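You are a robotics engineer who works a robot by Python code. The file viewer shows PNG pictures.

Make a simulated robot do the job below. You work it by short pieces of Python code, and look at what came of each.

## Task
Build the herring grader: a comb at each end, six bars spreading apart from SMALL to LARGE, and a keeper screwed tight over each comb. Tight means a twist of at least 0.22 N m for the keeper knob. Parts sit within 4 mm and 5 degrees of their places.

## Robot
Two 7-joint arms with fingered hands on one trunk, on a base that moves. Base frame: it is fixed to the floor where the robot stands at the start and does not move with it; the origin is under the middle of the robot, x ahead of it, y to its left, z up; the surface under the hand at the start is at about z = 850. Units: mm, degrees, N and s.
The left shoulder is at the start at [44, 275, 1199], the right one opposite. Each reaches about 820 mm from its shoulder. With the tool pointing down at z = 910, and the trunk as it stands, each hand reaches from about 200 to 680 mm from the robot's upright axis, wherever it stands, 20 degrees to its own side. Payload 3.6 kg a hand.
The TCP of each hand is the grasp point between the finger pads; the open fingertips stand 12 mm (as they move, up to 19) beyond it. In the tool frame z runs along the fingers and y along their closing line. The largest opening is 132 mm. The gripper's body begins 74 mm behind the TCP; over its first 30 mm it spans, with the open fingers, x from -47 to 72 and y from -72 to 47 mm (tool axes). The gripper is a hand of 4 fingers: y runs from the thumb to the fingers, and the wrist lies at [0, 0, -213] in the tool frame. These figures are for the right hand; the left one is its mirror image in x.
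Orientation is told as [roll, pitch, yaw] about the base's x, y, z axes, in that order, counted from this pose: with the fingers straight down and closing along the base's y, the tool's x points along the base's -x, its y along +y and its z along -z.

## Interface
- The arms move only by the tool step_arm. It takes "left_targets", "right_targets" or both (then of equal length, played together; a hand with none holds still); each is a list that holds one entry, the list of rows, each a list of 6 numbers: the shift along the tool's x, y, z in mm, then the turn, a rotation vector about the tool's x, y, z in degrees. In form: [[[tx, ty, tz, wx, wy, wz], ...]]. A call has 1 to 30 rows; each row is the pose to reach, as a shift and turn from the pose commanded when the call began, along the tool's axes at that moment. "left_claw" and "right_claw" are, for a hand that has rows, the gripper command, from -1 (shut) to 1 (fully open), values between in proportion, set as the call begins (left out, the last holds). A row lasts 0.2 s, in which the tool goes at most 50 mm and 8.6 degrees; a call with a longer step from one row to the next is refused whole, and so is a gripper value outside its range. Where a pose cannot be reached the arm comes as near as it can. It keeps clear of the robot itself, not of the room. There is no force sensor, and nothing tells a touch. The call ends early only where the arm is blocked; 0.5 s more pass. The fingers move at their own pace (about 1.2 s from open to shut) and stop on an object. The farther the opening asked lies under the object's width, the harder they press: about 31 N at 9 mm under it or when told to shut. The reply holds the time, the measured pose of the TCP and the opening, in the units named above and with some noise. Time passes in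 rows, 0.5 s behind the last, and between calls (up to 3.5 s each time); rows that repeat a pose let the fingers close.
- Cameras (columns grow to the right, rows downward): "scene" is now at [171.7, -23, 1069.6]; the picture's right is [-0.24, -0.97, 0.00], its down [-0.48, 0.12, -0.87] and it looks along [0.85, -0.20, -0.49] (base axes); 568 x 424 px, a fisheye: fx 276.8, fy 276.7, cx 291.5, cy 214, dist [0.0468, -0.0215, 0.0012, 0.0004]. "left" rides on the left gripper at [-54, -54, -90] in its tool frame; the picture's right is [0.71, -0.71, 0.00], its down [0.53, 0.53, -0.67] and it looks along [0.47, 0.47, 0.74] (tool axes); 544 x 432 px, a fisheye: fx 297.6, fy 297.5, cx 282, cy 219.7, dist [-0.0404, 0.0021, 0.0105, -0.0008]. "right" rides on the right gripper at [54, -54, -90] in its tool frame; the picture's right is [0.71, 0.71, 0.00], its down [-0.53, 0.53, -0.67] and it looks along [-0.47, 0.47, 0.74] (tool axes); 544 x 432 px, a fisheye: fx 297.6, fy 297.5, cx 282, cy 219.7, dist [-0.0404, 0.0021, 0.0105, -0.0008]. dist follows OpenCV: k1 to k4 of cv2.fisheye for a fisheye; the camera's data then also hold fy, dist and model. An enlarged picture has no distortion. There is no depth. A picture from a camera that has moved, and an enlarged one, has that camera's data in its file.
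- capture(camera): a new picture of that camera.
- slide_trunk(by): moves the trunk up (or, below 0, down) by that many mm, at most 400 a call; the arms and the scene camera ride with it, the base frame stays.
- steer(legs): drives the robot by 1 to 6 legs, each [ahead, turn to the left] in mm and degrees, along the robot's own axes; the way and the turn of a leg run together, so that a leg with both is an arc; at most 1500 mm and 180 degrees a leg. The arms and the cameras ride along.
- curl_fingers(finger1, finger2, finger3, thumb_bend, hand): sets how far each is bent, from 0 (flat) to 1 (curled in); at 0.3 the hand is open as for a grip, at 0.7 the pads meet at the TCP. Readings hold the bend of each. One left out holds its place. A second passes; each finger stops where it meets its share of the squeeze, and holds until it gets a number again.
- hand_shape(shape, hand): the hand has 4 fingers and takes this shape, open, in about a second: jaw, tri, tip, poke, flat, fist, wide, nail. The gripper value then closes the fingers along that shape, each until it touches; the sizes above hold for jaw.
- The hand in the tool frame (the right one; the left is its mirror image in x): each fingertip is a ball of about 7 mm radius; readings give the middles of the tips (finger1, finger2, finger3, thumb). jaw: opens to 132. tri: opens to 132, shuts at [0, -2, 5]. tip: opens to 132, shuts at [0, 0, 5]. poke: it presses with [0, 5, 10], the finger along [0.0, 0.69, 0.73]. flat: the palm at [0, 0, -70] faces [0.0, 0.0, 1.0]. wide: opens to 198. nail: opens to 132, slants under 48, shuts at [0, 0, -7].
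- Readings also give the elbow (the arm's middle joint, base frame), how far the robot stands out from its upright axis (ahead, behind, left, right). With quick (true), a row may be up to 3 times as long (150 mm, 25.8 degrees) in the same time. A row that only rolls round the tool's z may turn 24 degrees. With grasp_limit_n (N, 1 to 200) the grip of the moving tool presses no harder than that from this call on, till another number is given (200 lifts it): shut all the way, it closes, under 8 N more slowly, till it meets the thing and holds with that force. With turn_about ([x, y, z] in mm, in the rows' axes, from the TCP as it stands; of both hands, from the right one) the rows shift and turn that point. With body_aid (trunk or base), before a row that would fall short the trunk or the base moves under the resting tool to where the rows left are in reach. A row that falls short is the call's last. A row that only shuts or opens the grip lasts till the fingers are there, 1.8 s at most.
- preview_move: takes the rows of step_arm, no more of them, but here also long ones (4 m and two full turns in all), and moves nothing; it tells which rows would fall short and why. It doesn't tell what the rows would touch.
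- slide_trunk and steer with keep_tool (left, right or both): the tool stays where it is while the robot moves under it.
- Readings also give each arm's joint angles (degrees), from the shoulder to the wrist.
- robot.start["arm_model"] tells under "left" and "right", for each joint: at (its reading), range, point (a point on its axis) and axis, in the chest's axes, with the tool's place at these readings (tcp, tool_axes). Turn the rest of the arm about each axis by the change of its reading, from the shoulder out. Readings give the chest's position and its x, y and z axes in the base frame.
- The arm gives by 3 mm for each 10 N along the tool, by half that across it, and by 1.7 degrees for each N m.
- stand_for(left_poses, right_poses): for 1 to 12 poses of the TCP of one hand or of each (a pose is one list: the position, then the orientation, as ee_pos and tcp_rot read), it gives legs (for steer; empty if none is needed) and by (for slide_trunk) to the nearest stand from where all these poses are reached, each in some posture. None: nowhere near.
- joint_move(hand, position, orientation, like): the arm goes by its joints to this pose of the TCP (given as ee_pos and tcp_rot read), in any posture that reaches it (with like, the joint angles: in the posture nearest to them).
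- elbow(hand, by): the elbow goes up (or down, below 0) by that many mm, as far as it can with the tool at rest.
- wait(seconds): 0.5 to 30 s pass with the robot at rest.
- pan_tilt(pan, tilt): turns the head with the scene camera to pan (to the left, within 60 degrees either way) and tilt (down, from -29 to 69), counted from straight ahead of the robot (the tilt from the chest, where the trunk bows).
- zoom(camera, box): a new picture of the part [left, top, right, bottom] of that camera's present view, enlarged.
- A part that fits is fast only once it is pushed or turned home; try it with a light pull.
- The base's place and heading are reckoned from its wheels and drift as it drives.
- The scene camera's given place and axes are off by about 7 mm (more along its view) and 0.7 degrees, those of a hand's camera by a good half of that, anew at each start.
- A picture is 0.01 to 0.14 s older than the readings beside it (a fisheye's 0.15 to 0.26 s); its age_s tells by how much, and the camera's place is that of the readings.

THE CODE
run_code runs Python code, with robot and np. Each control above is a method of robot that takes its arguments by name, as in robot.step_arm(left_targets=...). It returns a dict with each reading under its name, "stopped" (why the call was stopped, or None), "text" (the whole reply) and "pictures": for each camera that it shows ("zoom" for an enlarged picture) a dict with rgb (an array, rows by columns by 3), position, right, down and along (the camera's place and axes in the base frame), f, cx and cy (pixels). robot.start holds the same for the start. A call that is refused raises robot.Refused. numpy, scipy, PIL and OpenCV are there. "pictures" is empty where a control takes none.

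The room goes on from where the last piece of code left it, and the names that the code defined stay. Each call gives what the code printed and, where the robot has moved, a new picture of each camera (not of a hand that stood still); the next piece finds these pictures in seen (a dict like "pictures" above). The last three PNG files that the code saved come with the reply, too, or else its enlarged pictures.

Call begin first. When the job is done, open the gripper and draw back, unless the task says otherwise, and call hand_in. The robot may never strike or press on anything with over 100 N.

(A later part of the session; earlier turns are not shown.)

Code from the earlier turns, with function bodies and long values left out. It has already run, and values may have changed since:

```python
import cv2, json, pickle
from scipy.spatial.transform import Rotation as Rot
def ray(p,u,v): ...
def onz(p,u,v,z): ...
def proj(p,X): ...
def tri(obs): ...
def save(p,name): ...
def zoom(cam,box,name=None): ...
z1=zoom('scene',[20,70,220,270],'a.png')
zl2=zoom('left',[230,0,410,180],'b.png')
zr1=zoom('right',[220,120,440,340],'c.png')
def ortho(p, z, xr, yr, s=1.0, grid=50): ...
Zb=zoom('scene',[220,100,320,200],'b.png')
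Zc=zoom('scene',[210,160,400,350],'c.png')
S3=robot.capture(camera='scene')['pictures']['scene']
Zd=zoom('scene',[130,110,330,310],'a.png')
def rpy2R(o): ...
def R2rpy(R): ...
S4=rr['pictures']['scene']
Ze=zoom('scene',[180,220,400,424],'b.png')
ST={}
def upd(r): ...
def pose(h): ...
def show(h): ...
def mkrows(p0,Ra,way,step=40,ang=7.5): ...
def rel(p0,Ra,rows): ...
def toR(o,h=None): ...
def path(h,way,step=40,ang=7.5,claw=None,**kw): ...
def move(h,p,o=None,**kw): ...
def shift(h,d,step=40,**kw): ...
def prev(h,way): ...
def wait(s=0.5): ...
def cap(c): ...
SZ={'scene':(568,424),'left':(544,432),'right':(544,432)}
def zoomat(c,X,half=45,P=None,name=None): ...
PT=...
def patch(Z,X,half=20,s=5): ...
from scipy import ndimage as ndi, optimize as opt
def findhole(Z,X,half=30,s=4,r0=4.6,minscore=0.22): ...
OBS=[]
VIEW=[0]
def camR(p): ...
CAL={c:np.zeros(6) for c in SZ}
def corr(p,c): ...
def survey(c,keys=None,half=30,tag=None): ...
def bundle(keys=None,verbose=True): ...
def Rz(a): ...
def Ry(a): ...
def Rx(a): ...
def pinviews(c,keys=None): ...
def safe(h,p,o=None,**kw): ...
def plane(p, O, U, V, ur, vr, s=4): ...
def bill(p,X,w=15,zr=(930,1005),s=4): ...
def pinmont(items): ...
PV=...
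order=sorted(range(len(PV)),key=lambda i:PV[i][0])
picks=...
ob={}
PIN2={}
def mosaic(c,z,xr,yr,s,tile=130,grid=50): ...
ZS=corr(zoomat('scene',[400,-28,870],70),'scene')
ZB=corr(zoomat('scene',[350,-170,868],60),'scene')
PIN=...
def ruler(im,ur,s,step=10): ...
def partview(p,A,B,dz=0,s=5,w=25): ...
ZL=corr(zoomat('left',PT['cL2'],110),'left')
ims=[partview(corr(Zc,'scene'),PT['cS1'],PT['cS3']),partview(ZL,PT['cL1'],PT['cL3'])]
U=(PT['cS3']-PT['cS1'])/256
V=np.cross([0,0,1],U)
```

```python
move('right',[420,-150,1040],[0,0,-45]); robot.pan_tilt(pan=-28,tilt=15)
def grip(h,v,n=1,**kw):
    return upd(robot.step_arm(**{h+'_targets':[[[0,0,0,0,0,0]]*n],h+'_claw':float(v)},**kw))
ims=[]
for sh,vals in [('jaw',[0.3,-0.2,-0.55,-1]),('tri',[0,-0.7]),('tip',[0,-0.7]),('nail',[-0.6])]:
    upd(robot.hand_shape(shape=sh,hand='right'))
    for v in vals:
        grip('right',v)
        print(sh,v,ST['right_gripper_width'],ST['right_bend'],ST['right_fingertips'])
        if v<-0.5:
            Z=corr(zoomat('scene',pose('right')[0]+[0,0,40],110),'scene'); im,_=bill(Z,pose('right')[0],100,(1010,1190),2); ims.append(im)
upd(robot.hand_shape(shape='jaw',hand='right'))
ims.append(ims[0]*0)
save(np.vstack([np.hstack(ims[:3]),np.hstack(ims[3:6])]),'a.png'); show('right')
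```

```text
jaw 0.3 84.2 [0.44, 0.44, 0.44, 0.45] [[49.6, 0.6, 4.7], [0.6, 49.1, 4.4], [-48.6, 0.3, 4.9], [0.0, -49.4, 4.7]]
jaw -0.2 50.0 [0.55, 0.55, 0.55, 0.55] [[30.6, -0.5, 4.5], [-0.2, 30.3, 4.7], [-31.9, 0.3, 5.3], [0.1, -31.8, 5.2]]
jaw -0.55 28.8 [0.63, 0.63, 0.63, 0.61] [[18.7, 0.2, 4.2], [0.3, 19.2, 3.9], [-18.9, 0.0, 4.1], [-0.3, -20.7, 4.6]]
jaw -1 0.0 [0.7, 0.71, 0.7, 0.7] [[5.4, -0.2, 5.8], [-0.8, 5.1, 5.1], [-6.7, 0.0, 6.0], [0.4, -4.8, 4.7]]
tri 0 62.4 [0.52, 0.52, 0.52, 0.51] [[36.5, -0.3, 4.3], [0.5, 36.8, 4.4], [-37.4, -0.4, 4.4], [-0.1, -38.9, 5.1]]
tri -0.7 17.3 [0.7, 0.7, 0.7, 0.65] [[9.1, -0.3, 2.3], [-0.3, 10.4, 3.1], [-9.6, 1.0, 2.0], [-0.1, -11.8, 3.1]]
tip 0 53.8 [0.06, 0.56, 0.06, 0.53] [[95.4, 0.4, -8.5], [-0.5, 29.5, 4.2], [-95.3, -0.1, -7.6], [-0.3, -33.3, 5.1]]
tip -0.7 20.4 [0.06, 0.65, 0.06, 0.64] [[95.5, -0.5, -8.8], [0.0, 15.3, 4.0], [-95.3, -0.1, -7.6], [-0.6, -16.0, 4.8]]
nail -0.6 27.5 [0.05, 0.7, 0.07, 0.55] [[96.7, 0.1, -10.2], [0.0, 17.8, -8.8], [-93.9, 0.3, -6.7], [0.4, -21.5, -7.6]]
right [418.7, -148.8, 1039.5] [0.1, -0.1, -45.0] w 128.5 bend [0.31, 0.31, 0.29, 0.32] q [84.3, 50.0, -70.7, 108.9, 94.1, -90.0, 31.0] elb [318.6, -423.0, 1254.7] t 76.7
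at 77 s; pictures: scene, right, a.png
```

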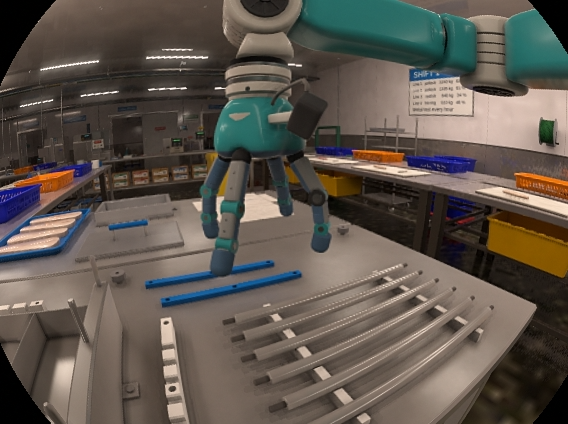

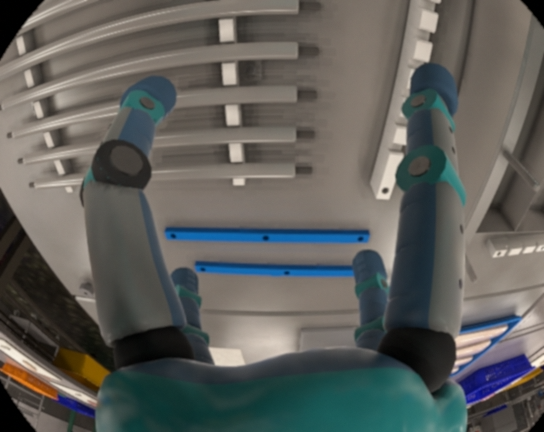

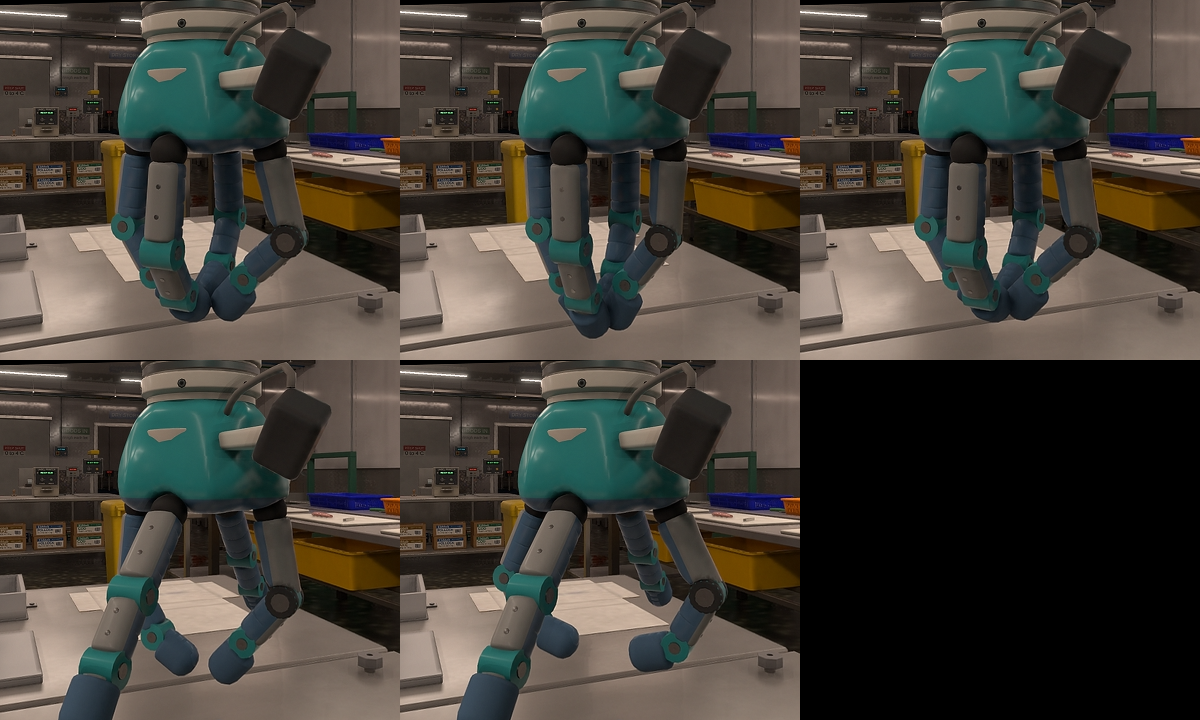

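```python
for nm,h,ps in [('cL','left',[[647,342,875,0,0,45]]),('cS','left',[[402,-28,875,0,0,45],[437,433,1030,0,0,45],[437,433,965,0,0,45]]),('kB','right',[[623,-172,862,0,0,45]]),('kA','right',[[698,-143,862,0,0,45]]),('n1','right',[[747,57,872,0,0,0]]),('n1','left',[[747,57,872,0,0,0]]),('n2','right',[[777,-546,872,0,0,0]]),('bar','right',[[437,243,975,0,0,45],[514,-317,872,0,0,45],[302,-317,872,0,0,45],[527,243,975,0,0,45]]),('bar','left',[[437,243,975,0,0,45],[514,-317,872,0,0,45],[302,-317,872,0,0,45],[527,243,975,0,0,45]])]:
    r=robot.stand_for(**{h+'_poses':ps}); print(nm,h,r['text'])
robot.pan_tilt(pan=0,tilt=69); wait(0.7)
S6=corr(cap('scene'),'scene'); Z6=corr(zoom('scene',[160,200,420,424],'a.png'),'scene')
```

```text
cL left legs: [[0.0, -63.4], [-167.7, 0.0], [0.0, 3.4]]
by: -100.0
cS left legs: []
by: -100.0
kB right legs: [[-75.0, 0.0], [0.0, 60.0]]
by: 0.0
kA right legs: [[0.0, 90.0]]
by: 0.0
n1 right legs: [[0.0, 90.0]]
by: -100.0
n1 left legs: [[0.0, -90.0]]
by: -100.0
n2 right legs: [[0.0, -90.0], [525.0, 0.0], [0.0, 180.0]]
by: -100.0
bar right legs: [[-75.0, 0.0], [0.0, 60.0]]
by: 0.0
bar left legs: [[0.0, 45.0], [-106.1, 0.0], [0.0, -105.0]]
by: -100.0
at 79 s; pictures: scene, a.png
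```

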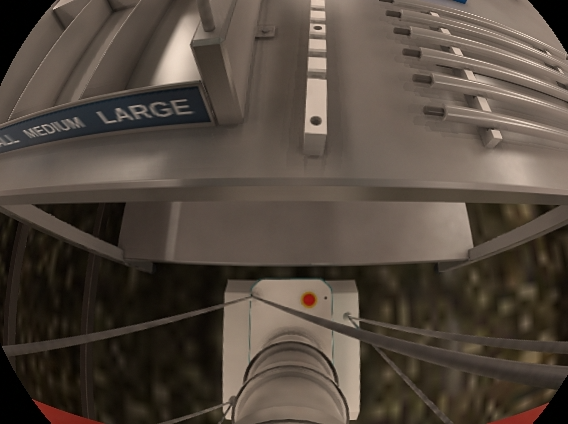

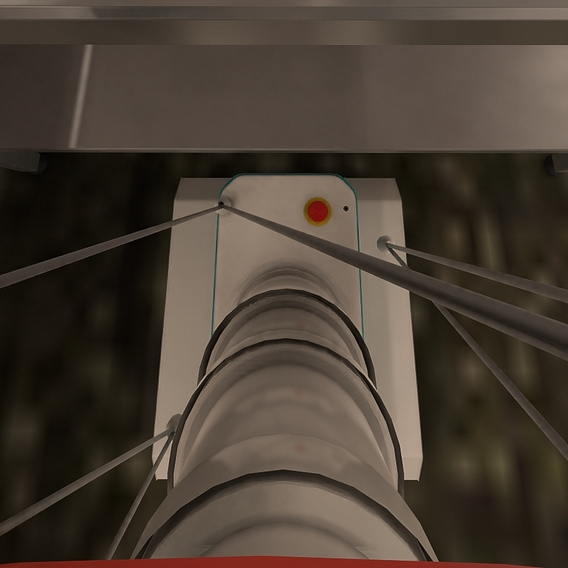

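```python
AM=robot.start['arm_model']
def chest(): return np.array(ST['chest position'],float), np.array(ST['chest axes'],float).T
def fk(h,q,ch=None,full=False):
    m=AM[h]; R=np.eye(3); t=np.zeros(3); pts=[]; axs=[]
    for i in range(7):
        a=np.array(m['axis'][i],float); a/=np.linalg.norm(a); p=np.array(m['point'][i],float)
        pts.append(R@p+t); axs.append(R@a)
        Ri=Rot.from_rotvec(a*np.radians(q[i]-m['at'][i])).as_matrix()
        t=t+R@(p-Ri@p); R=R@Ri
    cp,cR=ch or chest()
    P=cR@(R@np.array(m['tcp'])+t)+cp; RR=cR@R@np.array(m['tool_axes']).T
    if full: return P,RR,np.array(pts)@cR.T+cp,np.array(axs)@cR.T
    return P,RR
for h in('left','right'):
    P,R=fk(h,ST[h+'_joint angles']); print(P,R2rpy(R),ST[h+'_ee_pos'],ST[h+'_tcp_rot'])
def ik(h,p,R,q0=None,ch=None):
    q0=np.array(q0 if q0 is not None else ST[h+'_joint angles'],float); rg=np.array(AM[h]['range']); lo,hi=rg[:,0]+2,rg[:,1]-2
    U,_,V=np.linalg.svd(np.array(AM[h]['tool_axes']))
    def f(q):
        P,RR=fk(h,q,ch); return np.r_[P-p,Rot.from_matrix(R.T@RR).as_rotvec(degrees=True)*3,(q-q0)*0.003]
    s=opt.least_squares(f,np.clip(q0,lo+.1,hi-.1),bounds=(lo,hi)); return s.x,np.linalg.norm(s.fun[:3]),np.linalg.norm(s.fun[3:6])/3
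Zec=corr(Ze,'scene')
print('estop',tri([(Z6,317,211),(Zec,318,187),(corr(zl2,'left'),0,0)][:2]))
print('cable',tri([(Z6,222,205),(Zec,222,181),(corr(zl2,'left'),318,448)]))
for z in (150,200,250,300):
    print(z,'shelf',onz(Z6,285,151,z),onz(Zec,285,126,z),'basefront',onz(Z6,285,174,z),onz(Z6,180,179,z),onz(Z6,396,179,z),'rear',onz(Z6,420,480,z))
print('table edge',onz(Z6,285,8,852),onz(Z6,285,20,850))
S4c=corr(S4,'scene')
print('corners',onz(S4c,455,195,852),onz(S4c,292,104,852),onz(corr(S3,'scene'),135,202,852))
for z in (0,200): print('legs',onz(S6,140,268,z),onz(S6,445,270,z),onz(S6,120,248,z),onz(S6,472,250,z))
```

```text
[ 520.23  299.76 1118.42] [  6.93 -27.42 -58.08] [521.5, 300.1, 1118.7] [6.9, -27.5, -58.1]
[ 418.23 -150.06 1040.25] [  0.11  -0.13 -44.98] [418.7, -148.8, 1039.5] [0.1, -0.1, -45.0]
estop (array([174.42, -48.17, 284.69]), array([0.6, 0.6]))
cable (array([160.02,  60.38, 756.94]), array([21.6, 10.5, 31.9]))
150 shelf [292.87   4.38 150.  ] [288.02   4.61 150.  ] basefront [248.66   4.23 150.  ] [238.94 205.94 150.  ] [ 239.57 -209.09  150.  ] rear [-221.93 -209.49  150.  ]
200 shelf [284.44   4.08 200.  ] [281.09   4.33 200.  ] basefront [242.7    3.93 200.  ] [233.53 194.35 200.  ] [ 234.12 -197.44  200.  ] rear [-201.54 -197.82  200.  ]
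250 shelf [276.01   3.78 250.  ] [274.17   4.05 250.  ] basefront [236.74   3.64 250.  ] [228.12 182.76 250.  ] [ 228.67 -185.79  250.  ] rear [-181.15 -186.15  250.  ]
300 shelf [267.58   3.48 300.  ] [267.24   3.78 300.  ] basefront [230.79   3.35 300.  ] [222.7  171.18 300.  ] [ 223.22 -174.14  300.  ] rear [-160.76 -174.47  300.  ]
table edge [241.6    0.38 852.  ] [236.32   0.37 850.  ]
corners [ 237.38 -639.05  852.  ] [ 836.34 -642.29  852.  ] [239.49 597.7  852.  ]
legs [286.63 625.25   0.  ] [ 279.55 -635.98    0.  ] [367.17 742.97   0.  ] [ 358.27 -793.19    0.  ]
legs [258.95 505.17 200.  ] [ 253.22 -514.24  200.  ] [324.04 600.32 200.  ] [ 316.85 -641.29  200.  ]
at 79 s; pictures: none, as the robot has not moved
```

```python
safe('right',[400,-380,1120],[0,0,-45])
robot.pan_tilt(pan=0,tilt=35)
def ang(A,B): d=np.array(B)-np.array(A); return np.degrees(np.arctan2(d[1],d[0]))
aS=ang(PT['cS1'],PT['cS3']); print(aS)
cS=(PT['cS1']+PT['cS2']+PT['cS3'])/3
print(prev('left',[([450,250,1100],[0,0,aS-45]),([cS[0],cS[1],1080],[0,0,aS-45]),([cS[0],cS[1],870],[0,0,aS-45]),([cS[0],cS[1],1070],[0,0,aS-45]),([437,433,1070],[0,0,-45]),([437,433,960],[0,0,-45])]))
for t in (0,15,20,25,30):
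    for dz in (0,-50,-100):
        cp,cR=chest(); q,e1,e2=ik('left',np.array([647,342,871]),Ry(-t)@rpy2R([0,0,-45]),ch=(cp+[0,0,dz],cR)); print(t,dz,q.round(0),round(e1,1),round(e2,1))
```

```text
-3.7559623548025165
every row is in reach
left fingertips at the last pose, as now bent (base frame): [[489.0, 382.0, 955.0], [489.0, 486.0, 956.0], [385.0, 486.0, 956.0], [385.0, 382.0, 955.0]]
0 0 [  76.   24.  -90.   11.  -74.   72. -135.] 8.6 3.4
0 -50 [  81.   26.  -90.   11.  -73.   78. -135.] 4.6 1.9
0 -100 [  85.   27.  -90.   11.  -73.   83. -136.] 2.3 1.0
15 0 [  76.   42.  -94.   48.  -82.   53. -114.] 0.0 0.0
15 -50 [  80.   46.  -93.   54.  -82.   57. -111.] 0.0 0.0
15 -100 [  85.   50.  -93.   57.  -81.   62. -111.] 0.0 0.0
20 0 [  76.   46.  -95.   56.  -88.   47. -106.] 0.0 0.0
20 -50 [  80.   50.  -94.   62.  -88.   51. -105.] 0.0 0.0
20 -100 [  85.   53.  -93.   65.  -86.   56. -105.] 0.0 0.0
25 0 [ 75.  49. -96.  63. -96.  42. -98.] 0.0 0.0
25 -50 [ 79.  53. -95.  68. -95.  46. -97.] 0.0 0.0
25 -100 [ 84.  56. -94.  71. -93.  51. -98.] 0.0 0.0
30 0 [  73.   51.  -94.   68. -107.   38.  -89.] 0.0 0.0
30 -50 [  78.   55.  -93.   73. -105.   43.  -90.] 0.0 0.0
30 -100 [  82.   59.  -93.   77. -101.   47.  -91.] 0.0 0.0
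at 82 s; pictures: scene, right
```

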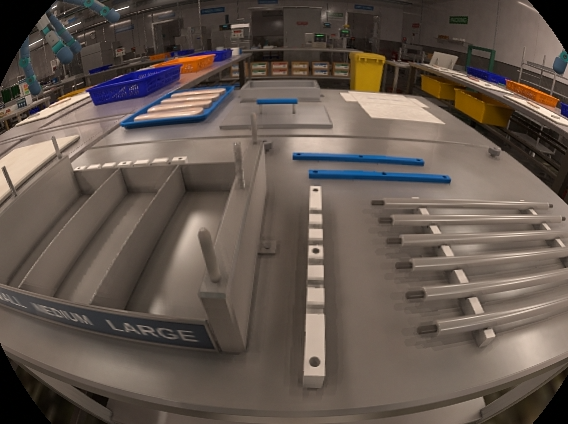

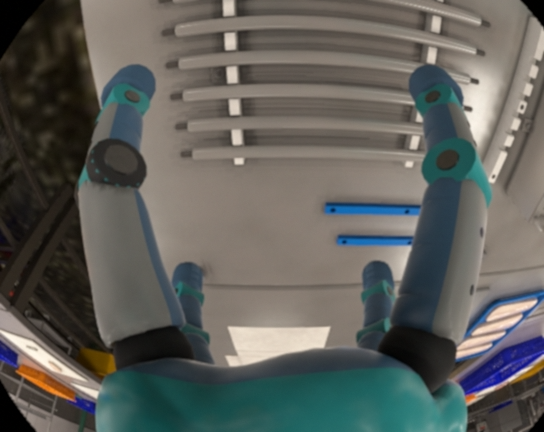

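```python
def avgpose(h,n=3):
    ps=[];Rs=[]
    for i in range(n):
        wait(0.5); p,R=pose(h); ps.append(p); Rs.append(R)
    p=np.mean(ps,0); R=Rot.from_matrix(np.array(Rs)).mean().as_matrix()
    ST[h+'_ee_pos']=[round(float(x),2) for x in p]; ST[h+'_tcp_rot']=[round(float(x),3) for x in R2rpy(R)]
    return p,R
def fine(h,p,o,tol=0.35,n=3,step=20):
    R=toR(o,h); p=np.array(p,float)
    for i in range(n):
        a,b=avgpose(h,2)
        if np.linalg.norm(a-p)<tol and Rot.from_matrix(b.T@R).magnitude()<np.radians(0.12): break
        r=move(h,p,R,step=step)
        if r.get('stopped'): return False
    else: avgpose(h,2)
    return True
path('left',[([450,250,1100],[0,0,aS-45]),([cS[0],cS[1],1080],[0,0,aS-45])],claw=0.0)
move('left',[cS[0],cS[1],925],[0,0,aS-45],step=25)
fine('left',[cS[0],cS[1],925],[0,0,aS-45]); show('left'); print(ST['left_fingertips'])
save(survey('left',['cS1','cS2','cS3'],half=16),'a.png')
for o in OBS:
    if o['view']==VIEW[0]: print(o['k'],o['Y']-PT[o['k']],o['r'])
```

```text
left [400.9, -27.0, 923.75] [-0.4, 0.3, -48.6] w 65.4 bend [0.5, 0.5, 0.5, 0.5] q [96.9, 16.4, -97.1, 85.6, -81.4, 66.3, -53.3] elb [353.4, 235.4, 1249.2] t 92.2
[[-39.8, 0.0, 4.8], [-0.8, 38.9, 5.3], [38.6, 0.6, 4.8], [0.0, -40.6, 5.2]]
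left 15 ['cS1', 'cS2', 'cS3']
cS1 [ 1.68 -2.47  0.  ] 4.385612833975005
cS2 [ 0.42 -2.53  0.  ] 4.413275093598775
cS3 [-1.05 -2.41  0.  ] 4.441770815700674
at 92 s; pictures: scene, left, a.png
```

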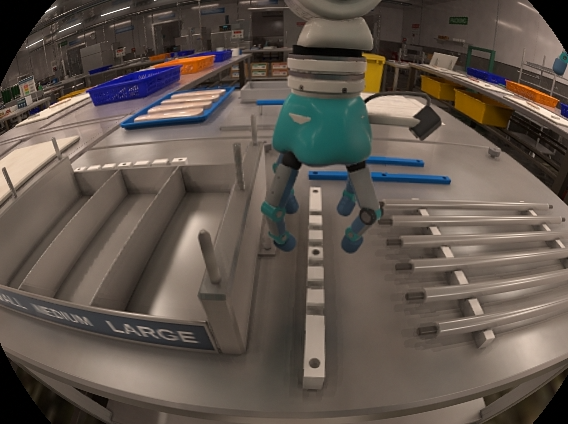

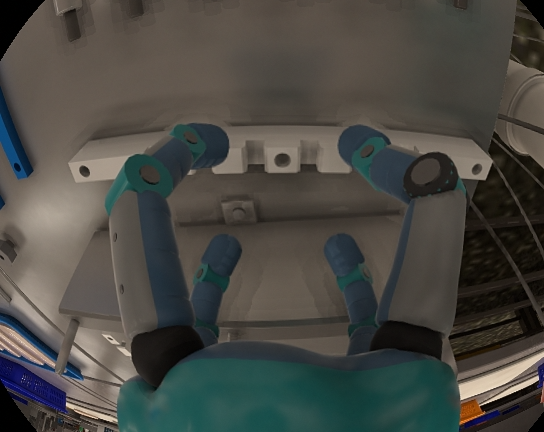

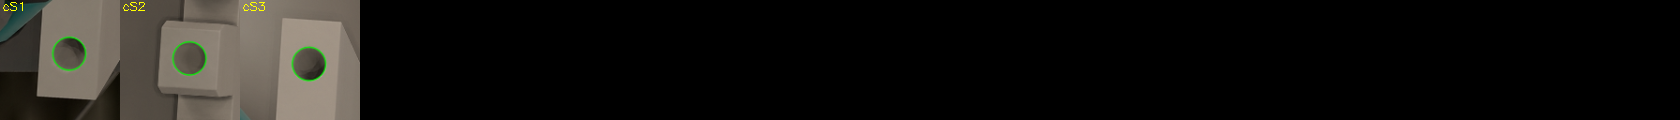

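```python
for i in range(4):
    r=wait(1.0); p,R=pose('left'); P=cap('left')
    print(ST['time'],p,ST['left_tcp_rot'],'cam in tool',R.T@(P['position']-p),(R.T@camR(P))[:,2]*100,ST['chest position'],ST['robot x, y, heading'],fk('left',ST['left_joint angles'])[0])
for d in ([0,0,1],[0,0,1],[0,0,1],[0,0,1],[1,0,0],[1,0,0],[0,-1,0],[0,-1,0]):
    shift('left',d); a=pose('left')[0]; wait(1); print(d,a,pose('left')[0],ST['left_tcp_rot'])
bundle()
```

```text
93.2 [400.9 -26.9 923.8] [-0.4, 0.3, -48.6] cam in tool [-56.07 -53.68 -89.92] [47.2  47.33 74.38] [4.0, 0.1, 1209.9] [-0.3, -0.6, -0.1] [401.28 -27.51 925.81]
94.2 [400.9 -27.  923.8] [-0.4, 0.3, -48.6] cam in tool [-56.   -53.61 -89.92] [47.2  47.33 74.38] [4.0, 0.1, 1209.9] [-0.3, -0.6, -0.1] [401.28 -27.51 925.81]
95.2 [400.9 -27.  923.7] [-0.4, 0.3, -48.6] cam in tool [-56.   -53.62 -90.02] [47.2  47.33 74.38] [4.0, 0.1, 1209.9] [-0.3, -0.6, -0.1] [401.28 -27.51 925.81]
96.2 [400.9 -27.  923.8] [-0.4, 0.3, -48.6] cam in tool [-56.07 -53.68 -89.92] [47.2  47.33 74.38] [4.0, 0.1, 1209.9] [-0.3, -0.6, -0.1] [401.28 -27.51 925.81]
[0, 0, 1] [402.1 -28.5 926. ] [402.2 -28.4 926. ] [-0.4, 0.4, -48.5]
[0, 0, 1] [401.6 -27.1 926.6] [401.7 -27.  926.6] [-0.4, 0.2, -48.6]
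[0, 0, 1] [401.7 -27.  926.6] [401.7 -27.1 926.6] [-0.4, 0.2, -48.6]
[0, 0, 1] [402.6 -27.5 928.7] [402.5 -27.6 929. ] [-0.3, 0.3, -48.6]
[1, 0, 0] [403.3 -28.7 928.2] [403.  -28.8 928. ] [-0.4, 0.3, -48.5]
[1, 0, 0] [402.5 -28.  927.9] [402.3 -28.1 927.8] [-0.4, 0.3, -48.7]
[0, -1, 0] [404.3 -29.9 927.9] [404.3 -30.  927.9] [-0.4, 0.3, -48.7]
[0, -1, 0] [402.9 -30.  928.2] [403.  -29.9 928.4] [-0.3, 0.3, -48.6]
scene [ 1.56 -2.54 11.94 -0.93 -0.02 -0.  ] sd [0.44 0.78 0.68 0.07 0.05 0.06]
left [-1.54  0.29 -8.94  0.19  0.44  0.23] sd [0.49 0.67 0.68 0.09 0.07 0.05]
right [-1.34  1.71 -0.55 -0.29  0.2   0.24] sd [0.42 0.57 0.71 0.06 0.05 0.06]
cL1 [651.57 214.56 881.03] [0.39 0.35 0.77] 8
cL2 [647.16 342.51 880.99] [0.45 0.4  0.8 ] 9
cL3 [642.77 470.4  880.87] [0.54 0.56 0.86] 9
cS1 [274.25 -19.61 881.  ] [0.32 0.32 0.78] 8
cS2 [401.99 -27.95 881.18] [0.3  0.28 0.75] 9
cS3 [529.72 -36.27 881.27] [0.3  0.29 0.75] 10
kA1 [704.9  -15.38 861.47] [0.37 0.36 0.76] 11
kA2 [ 698.82 -143.28  861.56] [0.43 0.38 0.78] 10
kA3 [ 692.77 -271.18  861.64] [0.53 0.45 0.86] 6
kB1 [626.39 -43.81 861.43] [0.34 0.32 0.75] 10
kB2 [ 623.43 -171.83  861.54] [0.39 0.35 0.79] 10
kB3 [ 620.3  -299.66  861.79] [0.51 0.44 0.85] 5
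n1 [746.97  56.58 874.46] [0.46 0.39 0.77] 7
n2 [ 777.66 -546.42  875.57] [0.92 0.81 1.06] 4
rms 0.08776413771854334 []
{1: [0.11, 0.03, -0.01, -0.0, 0.0, -0.01], 2: [-0.01, 0.25, -0.36, -0.05, 0.0, 0.01], 3: [-0.19, -0.28, 0.41, 0.05, -0.02, -0.01], 4: [0.07, 0.37, 0.24, -0.18, 0.06, -0.03], 5: [0.26, 0.16, -0.45, -0.02, 0.05, 0.03], 6: [-0.2, -0.1, -0.22, 0.01, -0.01, -0.04], 7: [-0.06, -0.27, -0.19, 0.05, -0.03, 0.02], 8: [0.31, -0.49, -0.38, 0.05, 0.01, -0.01], 9: [-0.08, -0.31, -0.27, 0.05, 0.05, 0.01], 10: [0.09, -0.01, 0.01, -0.0, 0.01, -0.0], 11: [-0.11, 0.19, 0.61, -0.03, -0.02, 0.02], 12: [0.03, -0.17, 0.26, 0.01, -0.05, 0.0], 13: [-0.28, 0.21, 0.54, -0.02, -0.02, 0.01], 14: [-0.16, -0.19, -0.06, 0.03, -0.03, 0.01], 15: [0.17, 0.79, -0.06, -0.04, 0.01, -0.01]}
at 108 s; pictures: scene, left
```

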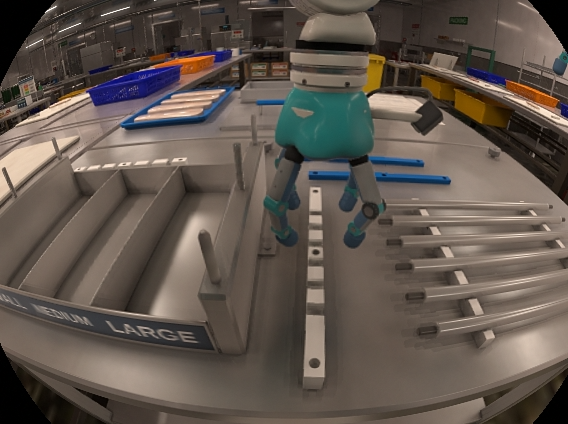

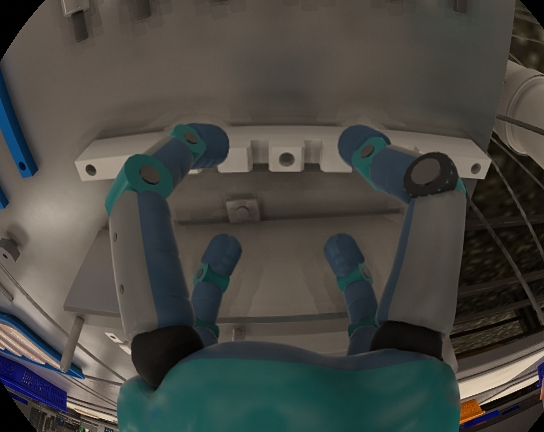

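```python
def raw(h,rows,**kw): return upd(robot.step_arm(**{h+'_targets':[rows]},**kw))
def dmove(h,d=(0,0,0),w=(0,0,0),n=1,**kw):
    R=pose(h)[1]; d=R.T@np.array(d,float); w=R.T@np.array(w,float)
    return raw(h,[[float(x) for x in np.r_[d,w]*(i+1)/n] for i in range(n)],**kw)
def rep(tag):
    p,R=pose('left'); P=cap('left'); Rc=camR(P)
    print(tag,p,ST['left_tcp_rot'],'cam',P['position'],Rot.from_matrix(Rc@Rc0.T).as_rotvec(degrees=True),'in tool',R.T@(P['position']-p),'fk',fk('left',ST['left_joint angles'])[0],ST['chest position'])
Rc0=camR(cap('left')); rep('start')
for d,w in [([0,0,1],[0,0,0])]*3+[([1,0,0],[0,0,0])]*3+[([0,0,0],[0.4,0,0]),([0,0,0],[0,-0.3,0]),([0,0,0],[0,0,0]),([0,0,0],[0,0,0]),([-3,0,0],[0,0,0])]:
    dmove('left',d,w); wait(0.5); rep(str((d,w)))
```

```text
start [403.  -29.9 928.4] [-0.3, 0.3, -48.6] cam [ 400.2 -107.7 1018.2] [0. 0. 0.] in tool [-56.04 -54.02 -89.81] fk [403.25 -30.32 930.33] [4.0, 0.1, 1209.9]
([0, 0, 1], [0, 0, 0]) [404.  -30.1 928.6] [-0.3, 0.3, -48.6] cam [ 400.9 -108.2 1019.6] [-0.08 -0.13 -0.04] in tool [-56.06 -54.45 -91.01] fk [403.14 -29.66 931.13] [3.9, 0.1, 1209.9]
([0, 0, 1], [0, 0, 0]) [404.  -30.1 928.6] [-0.4, 0.4, -48.6] cam [ 400.9 -108.2 1019.5] [-0.08 -0.12 -0.04] in tool [-55.9  -54.61 -90.91] fk [403.24 -29.66 931.13] [4.0, 0.1, 1209.9]
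([0, 0, 1], [0, 0, 0]) [404.3 -30.7 930.3] [-0.4, 0.3, -48.6] cam [ 401.1 -106.6 1020.6] [-0.13 -0.1  -0.07] in tool [-54.34 -53.23 -90.22] fk [403.14 -29.58 932.42] [4.0, 0.1, 1209.9]
([1, 0, 0], [0, 0, 0]) [405.  -31.4 931.5] [-0.4, 0.2, -48.6] cam [ 401.1 -107.2 1019.9] [-0.07 -0.11 -0.07] in tool [-53.97 -53.67 -88.22] fk [404.58 -30.31 933.03] [4.0, 0.1, 1209.9]
([1, 0, 0], [0, 0, 0]) [405.9 -30.3 931.7] [-0.5, 0.3, -48.6] cam [ 402.  -108.8 1020.1] [-0.08 -0.09 -0.02] in tool [-55.84 -55.61 -88.21] fk [405.17 -30.44 932.97] [4.0, 0.1, 1209.9]
([1, 0, 0], [0, 0, 0]) [408.2 -29.6 930.6] [-0.5, 0.3, -48.6] cam [ 403.8 -107.8 1022.3] [-0.13 -0.18  0.  ] in tool [-55.27 -55.82 -91.51] fk [406.02 -31.03 933.65] [4.0, 0.1, 1209.9]
([0, 0, 0], [0.4, 0, 0]) [407.7 -31.  931.6] [0.4, 0.4, -48.6] cam [ 403.2 -108.4 1021.6] [ 0.47 -0.58 -0.09] in tool [-54.45 -53.93 -90.76] fk [407.4  -30.24 933.53] [3.9, 0.1, 1209.9]
([0, 0, 0], [0, -0.3, 0]) [407.8 -30.9 931.6] [0.4, 0.4, -48.6] cam [ 403.3 -108.4 1021.6] [ 0.46 -0.57 -0.07] in tool [-54.53 -53.99 -90.76] fk [407.5  -30.24 933.53] [4.0, 0.1, 1209.9]
([0, 0, 0], [0, 0, 0]) [407.8 -30.9 931.6] [0.4, 0.4, -48.6] cam [ 403.3 -108.4 1021.6] [ 0.46 -0.58 -0.07] in tool [-54.53 -53.99 -90.76] fk [407.5  -30.24 933.53] [4.0, 0.1, 1209.9]
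([0, 0, 0], [0, 0, 0]) [407.7 -31.  931.6] [0.4, 0.4, -48.6] cam [ 403.3 -108.4 1021.5] [ 0.46 -0.57 -0.08] in tool [-54.52 -53.85 -90.66] fk [407.5  -30.24 933.53] [4.0, 0.1, 1209.9]
([-3, 0, 0], [0, 0, 0]) [403.7 -30.1 932.3] [0.3, 0.4, -48.6] cam [ 400.3 -108.5 1021.6] [ 0.52 -0.58  0.02] in tool [-55.94 -53.93 -89.98] fk [403.7  -30.73 933.66] [3.9, 0.1, 1209.9]
at 118 s; pictures: scene, left
```

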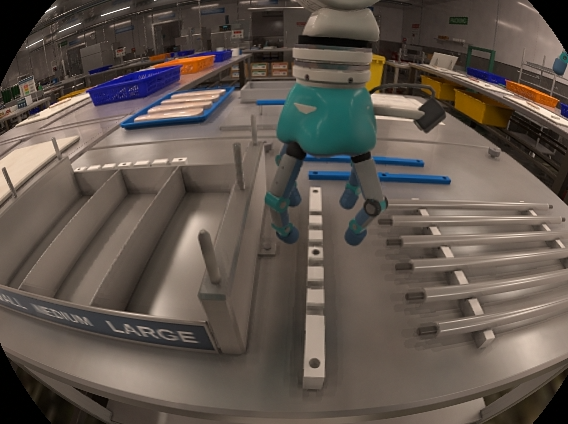

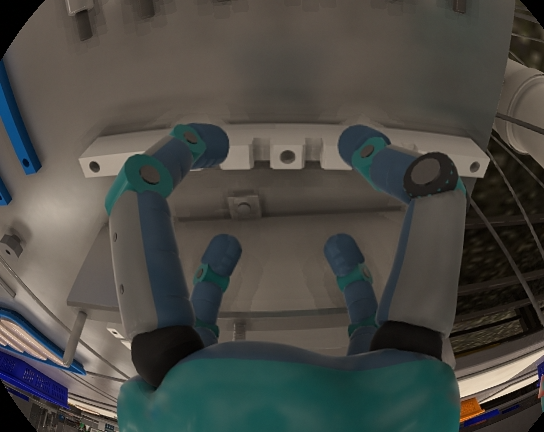

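```python
import inspect
def bundle(keys=None,verbose=True):
    keys=keys or sorted({o['k'] for o in OBS}); cams=list(SZ); obs=[o for o in OBS if o['k'] in keys]
    views=sorted({o['view'] for o in obs})
    def unpack(x): return {c:x[6*i:6*i+6] for i,c in enumerate(cams)},{k:x[18+3*i:21+3*i] for i,k in enumerate(keys)},{v:x[18+3*len(keys)+6*i:18+3*len(keys)+6*i+6] for i,v in enumerate(views)}
    def res(x,raw=False):
        C,X,V=unpack(x); out=[]; cache={}
        for o in obs:
            if o['view'] not in cache:
                e=C[o['c']]+V[o['view']]; cache[o['view']]=(e[:3],Rot.from_rotvec(e[3:],degrees=True).as_matrix())
            t,dR=cache[o['view']]
            org=o['o']+o['R']@t; d=o['R']@dR@o['d']; v=X[o['k']]-org
            out.append(np.cross(v,d)/(1 if raw else 0.1))
        if raw: return np.array(out)
        out=list(np.ravel(out))
        for c in cams: out+=list(C[c][:3]/(7 if c=='scene' else 4))+list(C[c][3:]/(0.6 if c=='scene' else 0.35))
        for v in views: out+=list(V[v][:3]/0.7)+list(V[v][3:]/0.07)
        for k in keys: out+=list((X[k]-np.array(PT[k]))/100)
        return np.array(out)
    x0=np.r_[np.concatenate([CAL[c] for c in cams]),np.concatenate([PT[k] for k in keys]),np.zeros(6*len(views))]
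    f=opt.least_squares(res,x0,loss='soft_l1',f_scale=2)
    C,X,V=unpack(f.x); r=np.linalg.norm(res(f.x,True),axis=1)
    for c in cams: CAL[c]=C[c].copy()
    for k in keys: PT[k]=X[k].copy()
    for c in cams: print(c,C[c])
    for k in keys: print(k,X[k])
    print('rms',np.sqrt(np.mean(r**2))); print({v:np.round(V[v],2).tolist() for v in views})
    return V
def tcp(h):
    # fused TCP estimate from the reading and the camera's given place
    p,R=pose(h); P=cap(h); off=np.array([54 if h=='right' else -54,-54,-90.])
    return (p+np.array(P['position'])-R@off)/2,R
def goto(h,p,o=None,**kw):
    a,R=tcp(h); ST[h+'_ee_pos']=list(a); return move(h,p,o,**kw)
goto('left',[cS[0],cS[1],905],[0,0,aS-45],step=10); wait(0.5)
survey('left',['cS1','cS2','cS3'],half=16)
V=bundle()
cS=(PT['cS1']+PT['cS2']+PT['cS3'])/3
goto('left',[cS[0],cS[1],870],[0,0,aS-45],step=10); wait(0.5); show('left'); print(tcp('left')[0],cS)
```

```text
left 16 ['cS1', 'cS2', 'cS3']
scene [ 1.77 -2.31 12.23 -0.92 -0.04  0.02]
left [-1.41  0.21 -8.69  0.19  0.42  0.24]
right [-1.08  1.6  -0.44 -0.29  0.17  0.24]
cL1 [651.57 214.4  880.98]
cL2 [647.18 342.27 881.03]
cL3 [642.81 470.12 880.98]
cS1 [274.25 -19.64 881.01]
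cS2 [402.01 -27.99 881.03]
cS3 [529.69 -36.32 881.11]
kA1 [704.91 -15.42 861.26]
kA2 [ 698.83 -143.29  861.29]
kA3 [ 692.76 -271.16  861.3 ]
kB1 [626.38 -43.84 861.22]
kB2 [ 623.44 -171.84  861.26]
kB3 [ 620.33 -299.67  861.45]
n1 [746.97  56.51 874.32]
n2 [ 778.22 -546.88  874.76]
rms 0.06138515309770696
{1: [0.17, 0.07, 0.06, 0.0, -0.0, -0.0], 2: [0.18, 0.42, -0.56, -0.03, -0.0, 0.01], 3: [-0.41, -0.37, 0.55, 0.03, -0.01, -0.01], 4: [0.07, 1.03, 0.46, -0.11, 0.07, -0.03], 5: [0.54, 0.25, -0.58, -0.01, 0.03, 0.03], 6: [-0.44, -0.12, -0.47, 0.02, 0.01, -0.06], 7: [-0.13, -0.52, -0.37, 0.04, -0.03, 0.02], 8: [0.19, -0.68, -0.51, 0.02, 0.03, -0.01], 9: [-0.27, -0.44, -0.46, 0.03, 0.07, -0.01], 10: [0.07, -0.14, 0.04, -0.01, 0.01, 0.0], 11: [-0.05, 0.23, 0.91, -0.03, -0.03, 0.03], 12: [0.1, -0.37, 0.62, 0.01, -0.03, 0.01], 13: [-0.27, 0.31, 0.79, -0.01, -0.03, 0.02], 14: [-0.25, -0.31, -0.3, 0.03, -0.03, 0.03], 15: [0.12, 0.9, -0.32, -0.02, 0.02, -0.01], 16: [0.31, -0.02, 0.22, -0.0, -0.05, 0.0]}
left [403.3, -28.4, 870.3] [0.2, -0.3, -49.1] w 65.4 bend [0.5, 0.5, 0.5, 0.5] q [92.0, 12.7, -100.7, 81.8, -86.3, 62.3, -53.2] elb [352.3, 223.6, 1215.1] t 121.4
[403.55 -28.84 870.  ] [401.99 -27.98 881.05]
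at 121 s; pictures: scene, left, 434_zoom.png, 435_zoom.png, 436_zoom.png
```

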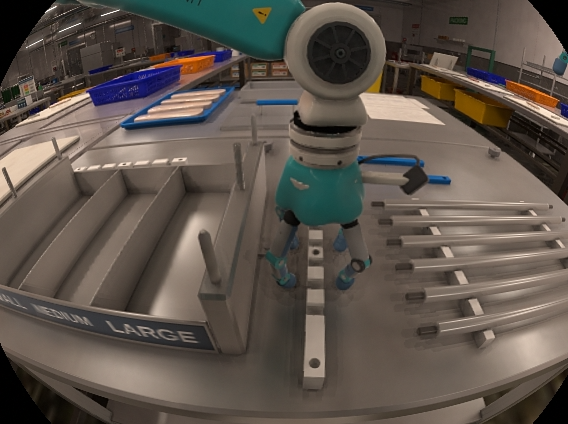

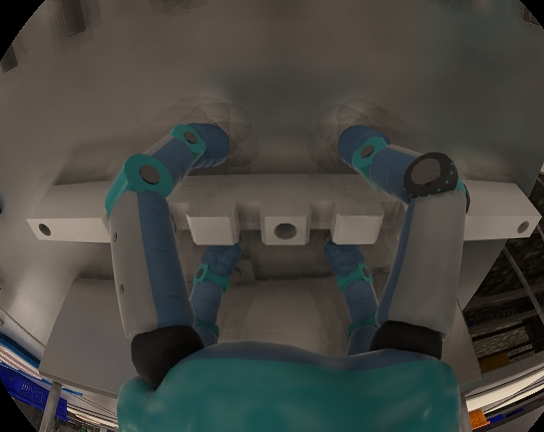

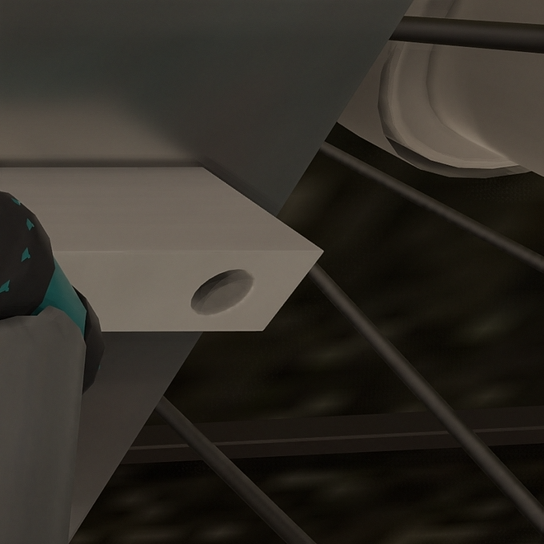

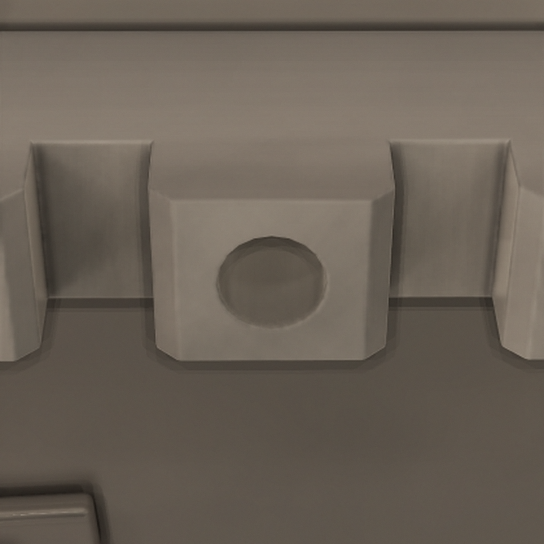

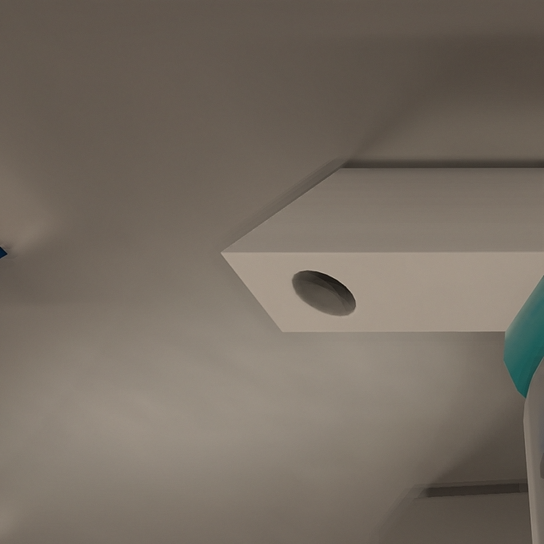

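```python
grip('left',-1,n=1); wait(0.5); show('left'); print(ST['left_fingertips'])
dmove('left',[0,0,24],n=3); wait(0.5); show('left'); print(ST['left_fingertips'])
Zt=zoomat('scene',[402,-28,900],80,name='a.png')
```

```text
left [403.2, -28.3, 870.1] [0.2, -0.3, -49.1] w 23.2 bend [0.65, 0.64, 0.64, 0.63] q [92.0, 12.7, -100.8, 81.9, -86.4, 62.3, -53.1] elb [351.1, 224.9, 1215.4] t 124.0
[[-16.0, -0.7, 4.7], [-0.6, 16.6, 4.8], [17.2, -0.2, 4.4], [-0.1, -15.7, 4.0]]
left [402.1, -28.6, 893.1] [0.1, -0.3, -49.1] w 23.2 bend [0.65, 0.64, 0.64, 0.63] q [94.2, 14.4, -99.0, 84.0, -84.7, 64.1, -52.9] elb [350.4, 229.5, 1228.9] t 125.6
[[-16.0, -0.7, 4.7], [-0.6, 16.6, 4.8], [17.2, -0.2, 4.4], [-0.4, -14.6, 3.3]]
at 126 s; pictures: scene, left, a.png
```

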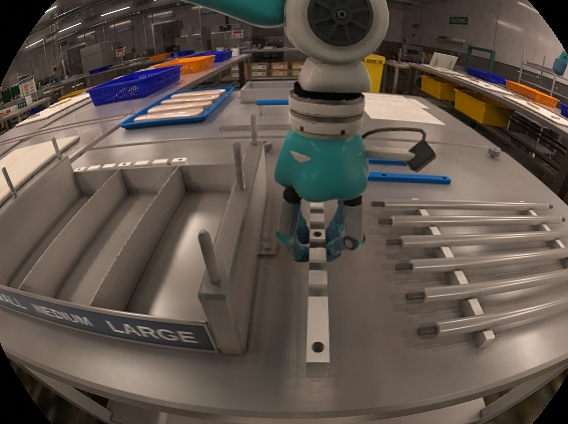

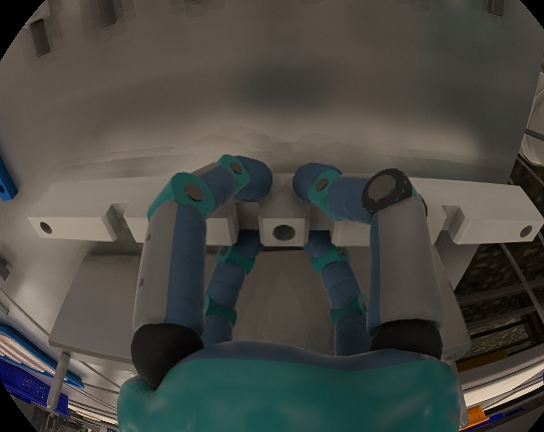

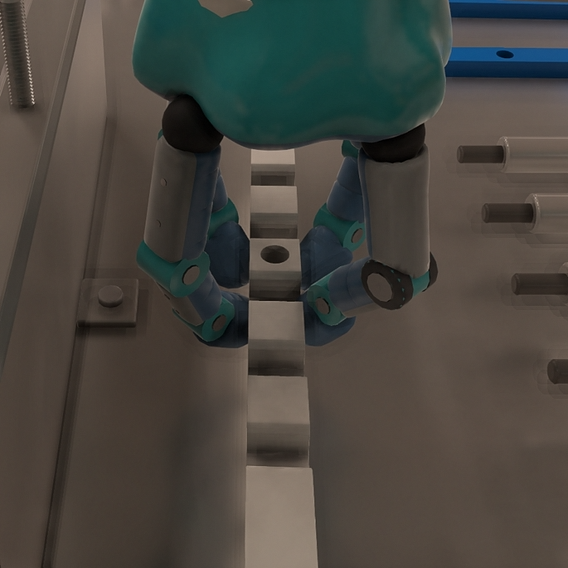

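```python
def fitline(c,guess,P=None,half=12,spacing=128.):
    # guess: 3 hole positions. returns refined holes (world, by this camera)
    P=P or corr(cap(c),c); rays=[];ims=[];idx=[]
    for i,X in enumerate(guess):
        Z=corr(zoomat(c,X,45,P),c); res,im,sc=findhole(Z,np.array(X,float),half,minscore=0.08)
        ims.append(cv2.resize(im,(150,150)))
        if res: d=res[0]-Z['position']; rays.append((Z['position'],d/np.linalg.norm(d))); idx.append(i)
    return rays,idx,np.hstack(ims)
def solveline(raysets,guess,spacing=128.,wprior=0.01):
    g=np.array(guess,float); u0=(g[2]-g[0]); u0/=np.linalg.norm(u0)
    def pts(x):
        u=Rot.from_rotvec(x[3:]/128).apply(u0); return np.array([x[:3]+u*spacing*k for k in(-1,0,1)])
    def f(x):
        H=pts(x); o=[np.cross(H[i]-r[0],r[1]) for rays,idx in raysets for r,i in zip(rays,idx)]
        return np.r_[np.ravel(o),(x-np.r_[g[1],0,0,0])*wprior]
    s=opt.least_squares(f,np.r_[g[1],0,0,0]); return pts(s.x),np.abs(s.fun[:-6]).max()
def pinoff(Z,X,zr,w=9,r=4.0):
    im,U=bill(Z,X,w+r,zr,8); g=cv2.GaussianBlur(im.astype(np.float32),(0,0),1.2)
    gx=np.gradient(g,axis=1); pr=np.linalg.norm(np.mean(gx,0),axis=1); pr=np.sqrt(pr)
    n=int(2*r*8); sc=pr[:-n]*pr[n:]; i=sc.argmax(); off=(i+n/2+0.5)/8-(w+r)
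    im=np.clip(im*1.3,0,255).astype(np.uint8)
    for cc in(i,i+n): cv2.line(im,(int(cc),0),(int(cc),14),(0,255,0),1); cv2.line(im,(int(cc),im.shape[0]-14),(int(cc),im.shape[0]),(0,255,0),1)
    return off,U,im
def pinfit(c,keys,zr=(950,982),P=None,w=5):
    P=P or corr(cap(c),c); A=[];b=[];ims=[]
    for k in keys:
        X=np.array(PIN[k],float); Xm=np.array([X[0],X[1],np.mean(zr)+3])
        hf=int(max(45,30*P['f']/np.linalg.norm(Xm-P['position'])))
        Z=corr(zoomat(c,Xm,hf,P),c); off,U,im=pinoff(Z,X,zr,w); A.append(U[:2]); b.append(off)
        big,_=bill(Z,X,w+4,(zr[0]-14,1000),8); big=np.clip(big*1.3,0,255).astype(np.uint8); r0=int((1000-zr[1])*8); big[r0:r0+im.shape[0]]=im
        ims.append(cv2.resize(big,None,fx=0.75,fy=0.75))
    A=np.array(A);b=np.array(b); s=np.linalg.lstsq(np.vstack([A,0.02*np.eye(2)]),np.r_[b,0,0],rcond=None)[0]
    return s,b,A@s-b,np.hstack(ims)
def stack(ims,ax=1):
    if ax==1: H=max(i.shape[0] for i in ims); return np.hstack([np.pad(i,((0,H-i.shape[0]),(0,4),(0,0))) for i in ims])
    W=max(i.shape[1] for i in ims); return np.vstack([np.pad(i,((0,4),(0,W-i.shape[1]),(0,0))) for i in ims])
def totool(h,X):
    P=corr(cap(h),h); return (np.array(X)-P['position'])@camR(P)
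def fromtool(h,Xc,P=None):
    P=P or corr(cap(h),h); return np.array(Xc)@camR(P).T+P['position']
g=np.array([PT['cS1'],PT['cS2'],PT['cS3']])+[0,0,23.5]
P=corr(cap('left'),'left'); rays,idx,im=fitline('left',g,P); Hh,e=solveline([(rays,idx)],g); print(idx,Hh,e); HC=(Hh-P['position'])@camR(P)
robot.pan_tilt(pan=45,tilt=20)
path('left',[([402,-28,1060],[0,0,aS-45]),([437,433.4,1060],[0,0,-45])],step=30)
goto('left',[437,433.4,1030],[0,0,-45],step=15); wait(0.7); show('left')
P=corr(cap('left'),'left'); g=fromtool('left',HC,P); rays,idx,im=fitline('left',g,P); Hh,e=solveline([(rays,idx)],g); print(idx,Hh,e); HC=(Hh-P['position'])@camR(P)
s,b,e,im2=pinfit('left',['L1','L2','L3'],P=P); print(s,b,e)
save(stack([im,im2]),'a.png')
```

```text
[0, 1, 2] [[274.86 -20.77 909.38]
 [402.57 -28.92 906.69]
 [530.28 -37.08 904.  ]] 0.008852244954077548
left [436.9, 432.6, 1030.1] [0.0, -0.2, -44.6] w 23.2 bend [0.65, 0.64, 0.65, 0.63] q [88.6, 87.1, -93.9, 102.2, -77.0, 75.2, -104.7] elb [179.2, 547.2, 1309.8] t 133.8
[0, 1, 2] [[ 310.63  429.17 1048.03]
 [ 438.54  431.81 1044.04]
 [ 566.45  434.44 1040.05]] 0.004066070282753742
[ 0.86 -2.23] [-1.56  0.94  2.19] [ 0.15 -0.16  0.14]
at 134 s; pictures: scene, left, a.png
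```

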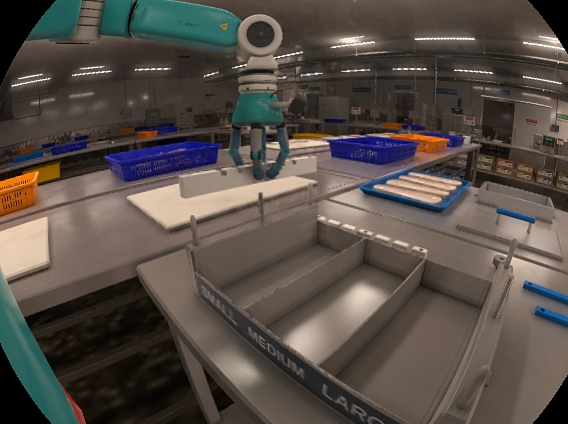

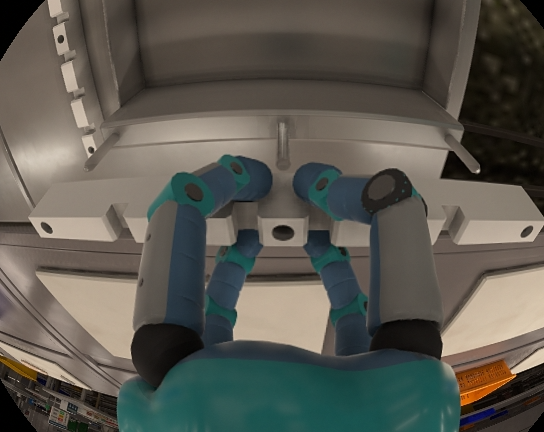

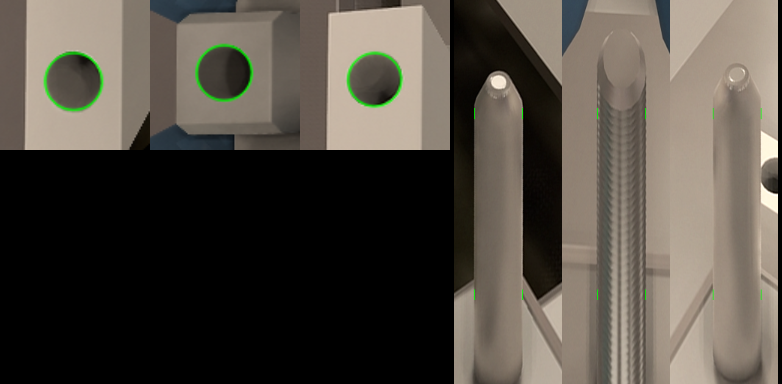

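```python
def sideview(c,y,zr,x0=437,w=150,s=5,P=None):
    P=P or corr(cap(c),c); out=[]
    for a,b in((-w,-w/3),(-w/3,w/3),(w/3,w)):
        uv=proj(P,[[x0+u,y,z] for u in(a,b) for z in zr]); hf=int(min(200,max(45,np.ptp(uv,axis=0).max()*0.62)))
        Z=corr(zoomat(c,[x0+(a+b)/2,y,np.mean(zr)],hf,P),c); out.append(plane(Z,[x0,y,0],[1,0,0],[0,0,1],(a,b),zr,s))
    im=ruler(np.hstack(out),(-w,w),s)
    for z in range(int(np.ceil(zr[0]/10))*10,int(zr[1]),10):
        r=int((zr[1]-z)*s)
        for c0 in(0,im.shape[1]//2-100,im.shape[1]-8): cv2.line(im,(c0,r),(c0+8,r),(255,255,0),1)
        cv2.putText(im,str(z),(10,r+4),0,0.35,(255,255,0),1)
    return im
save(stack([sideview('scene',425,(970,1060)),sideview('left',424,(1000,1060))],0),'a.png')
print(pinfit('scene',['L1','L2','L3'])[:3])
```

```text
(array([ 1.09, -0.79]), array([0.69, 2.81, 0.44]), array([ 0.63, -1.47,  0.88]))
at 134 s; pictures: a.png
```

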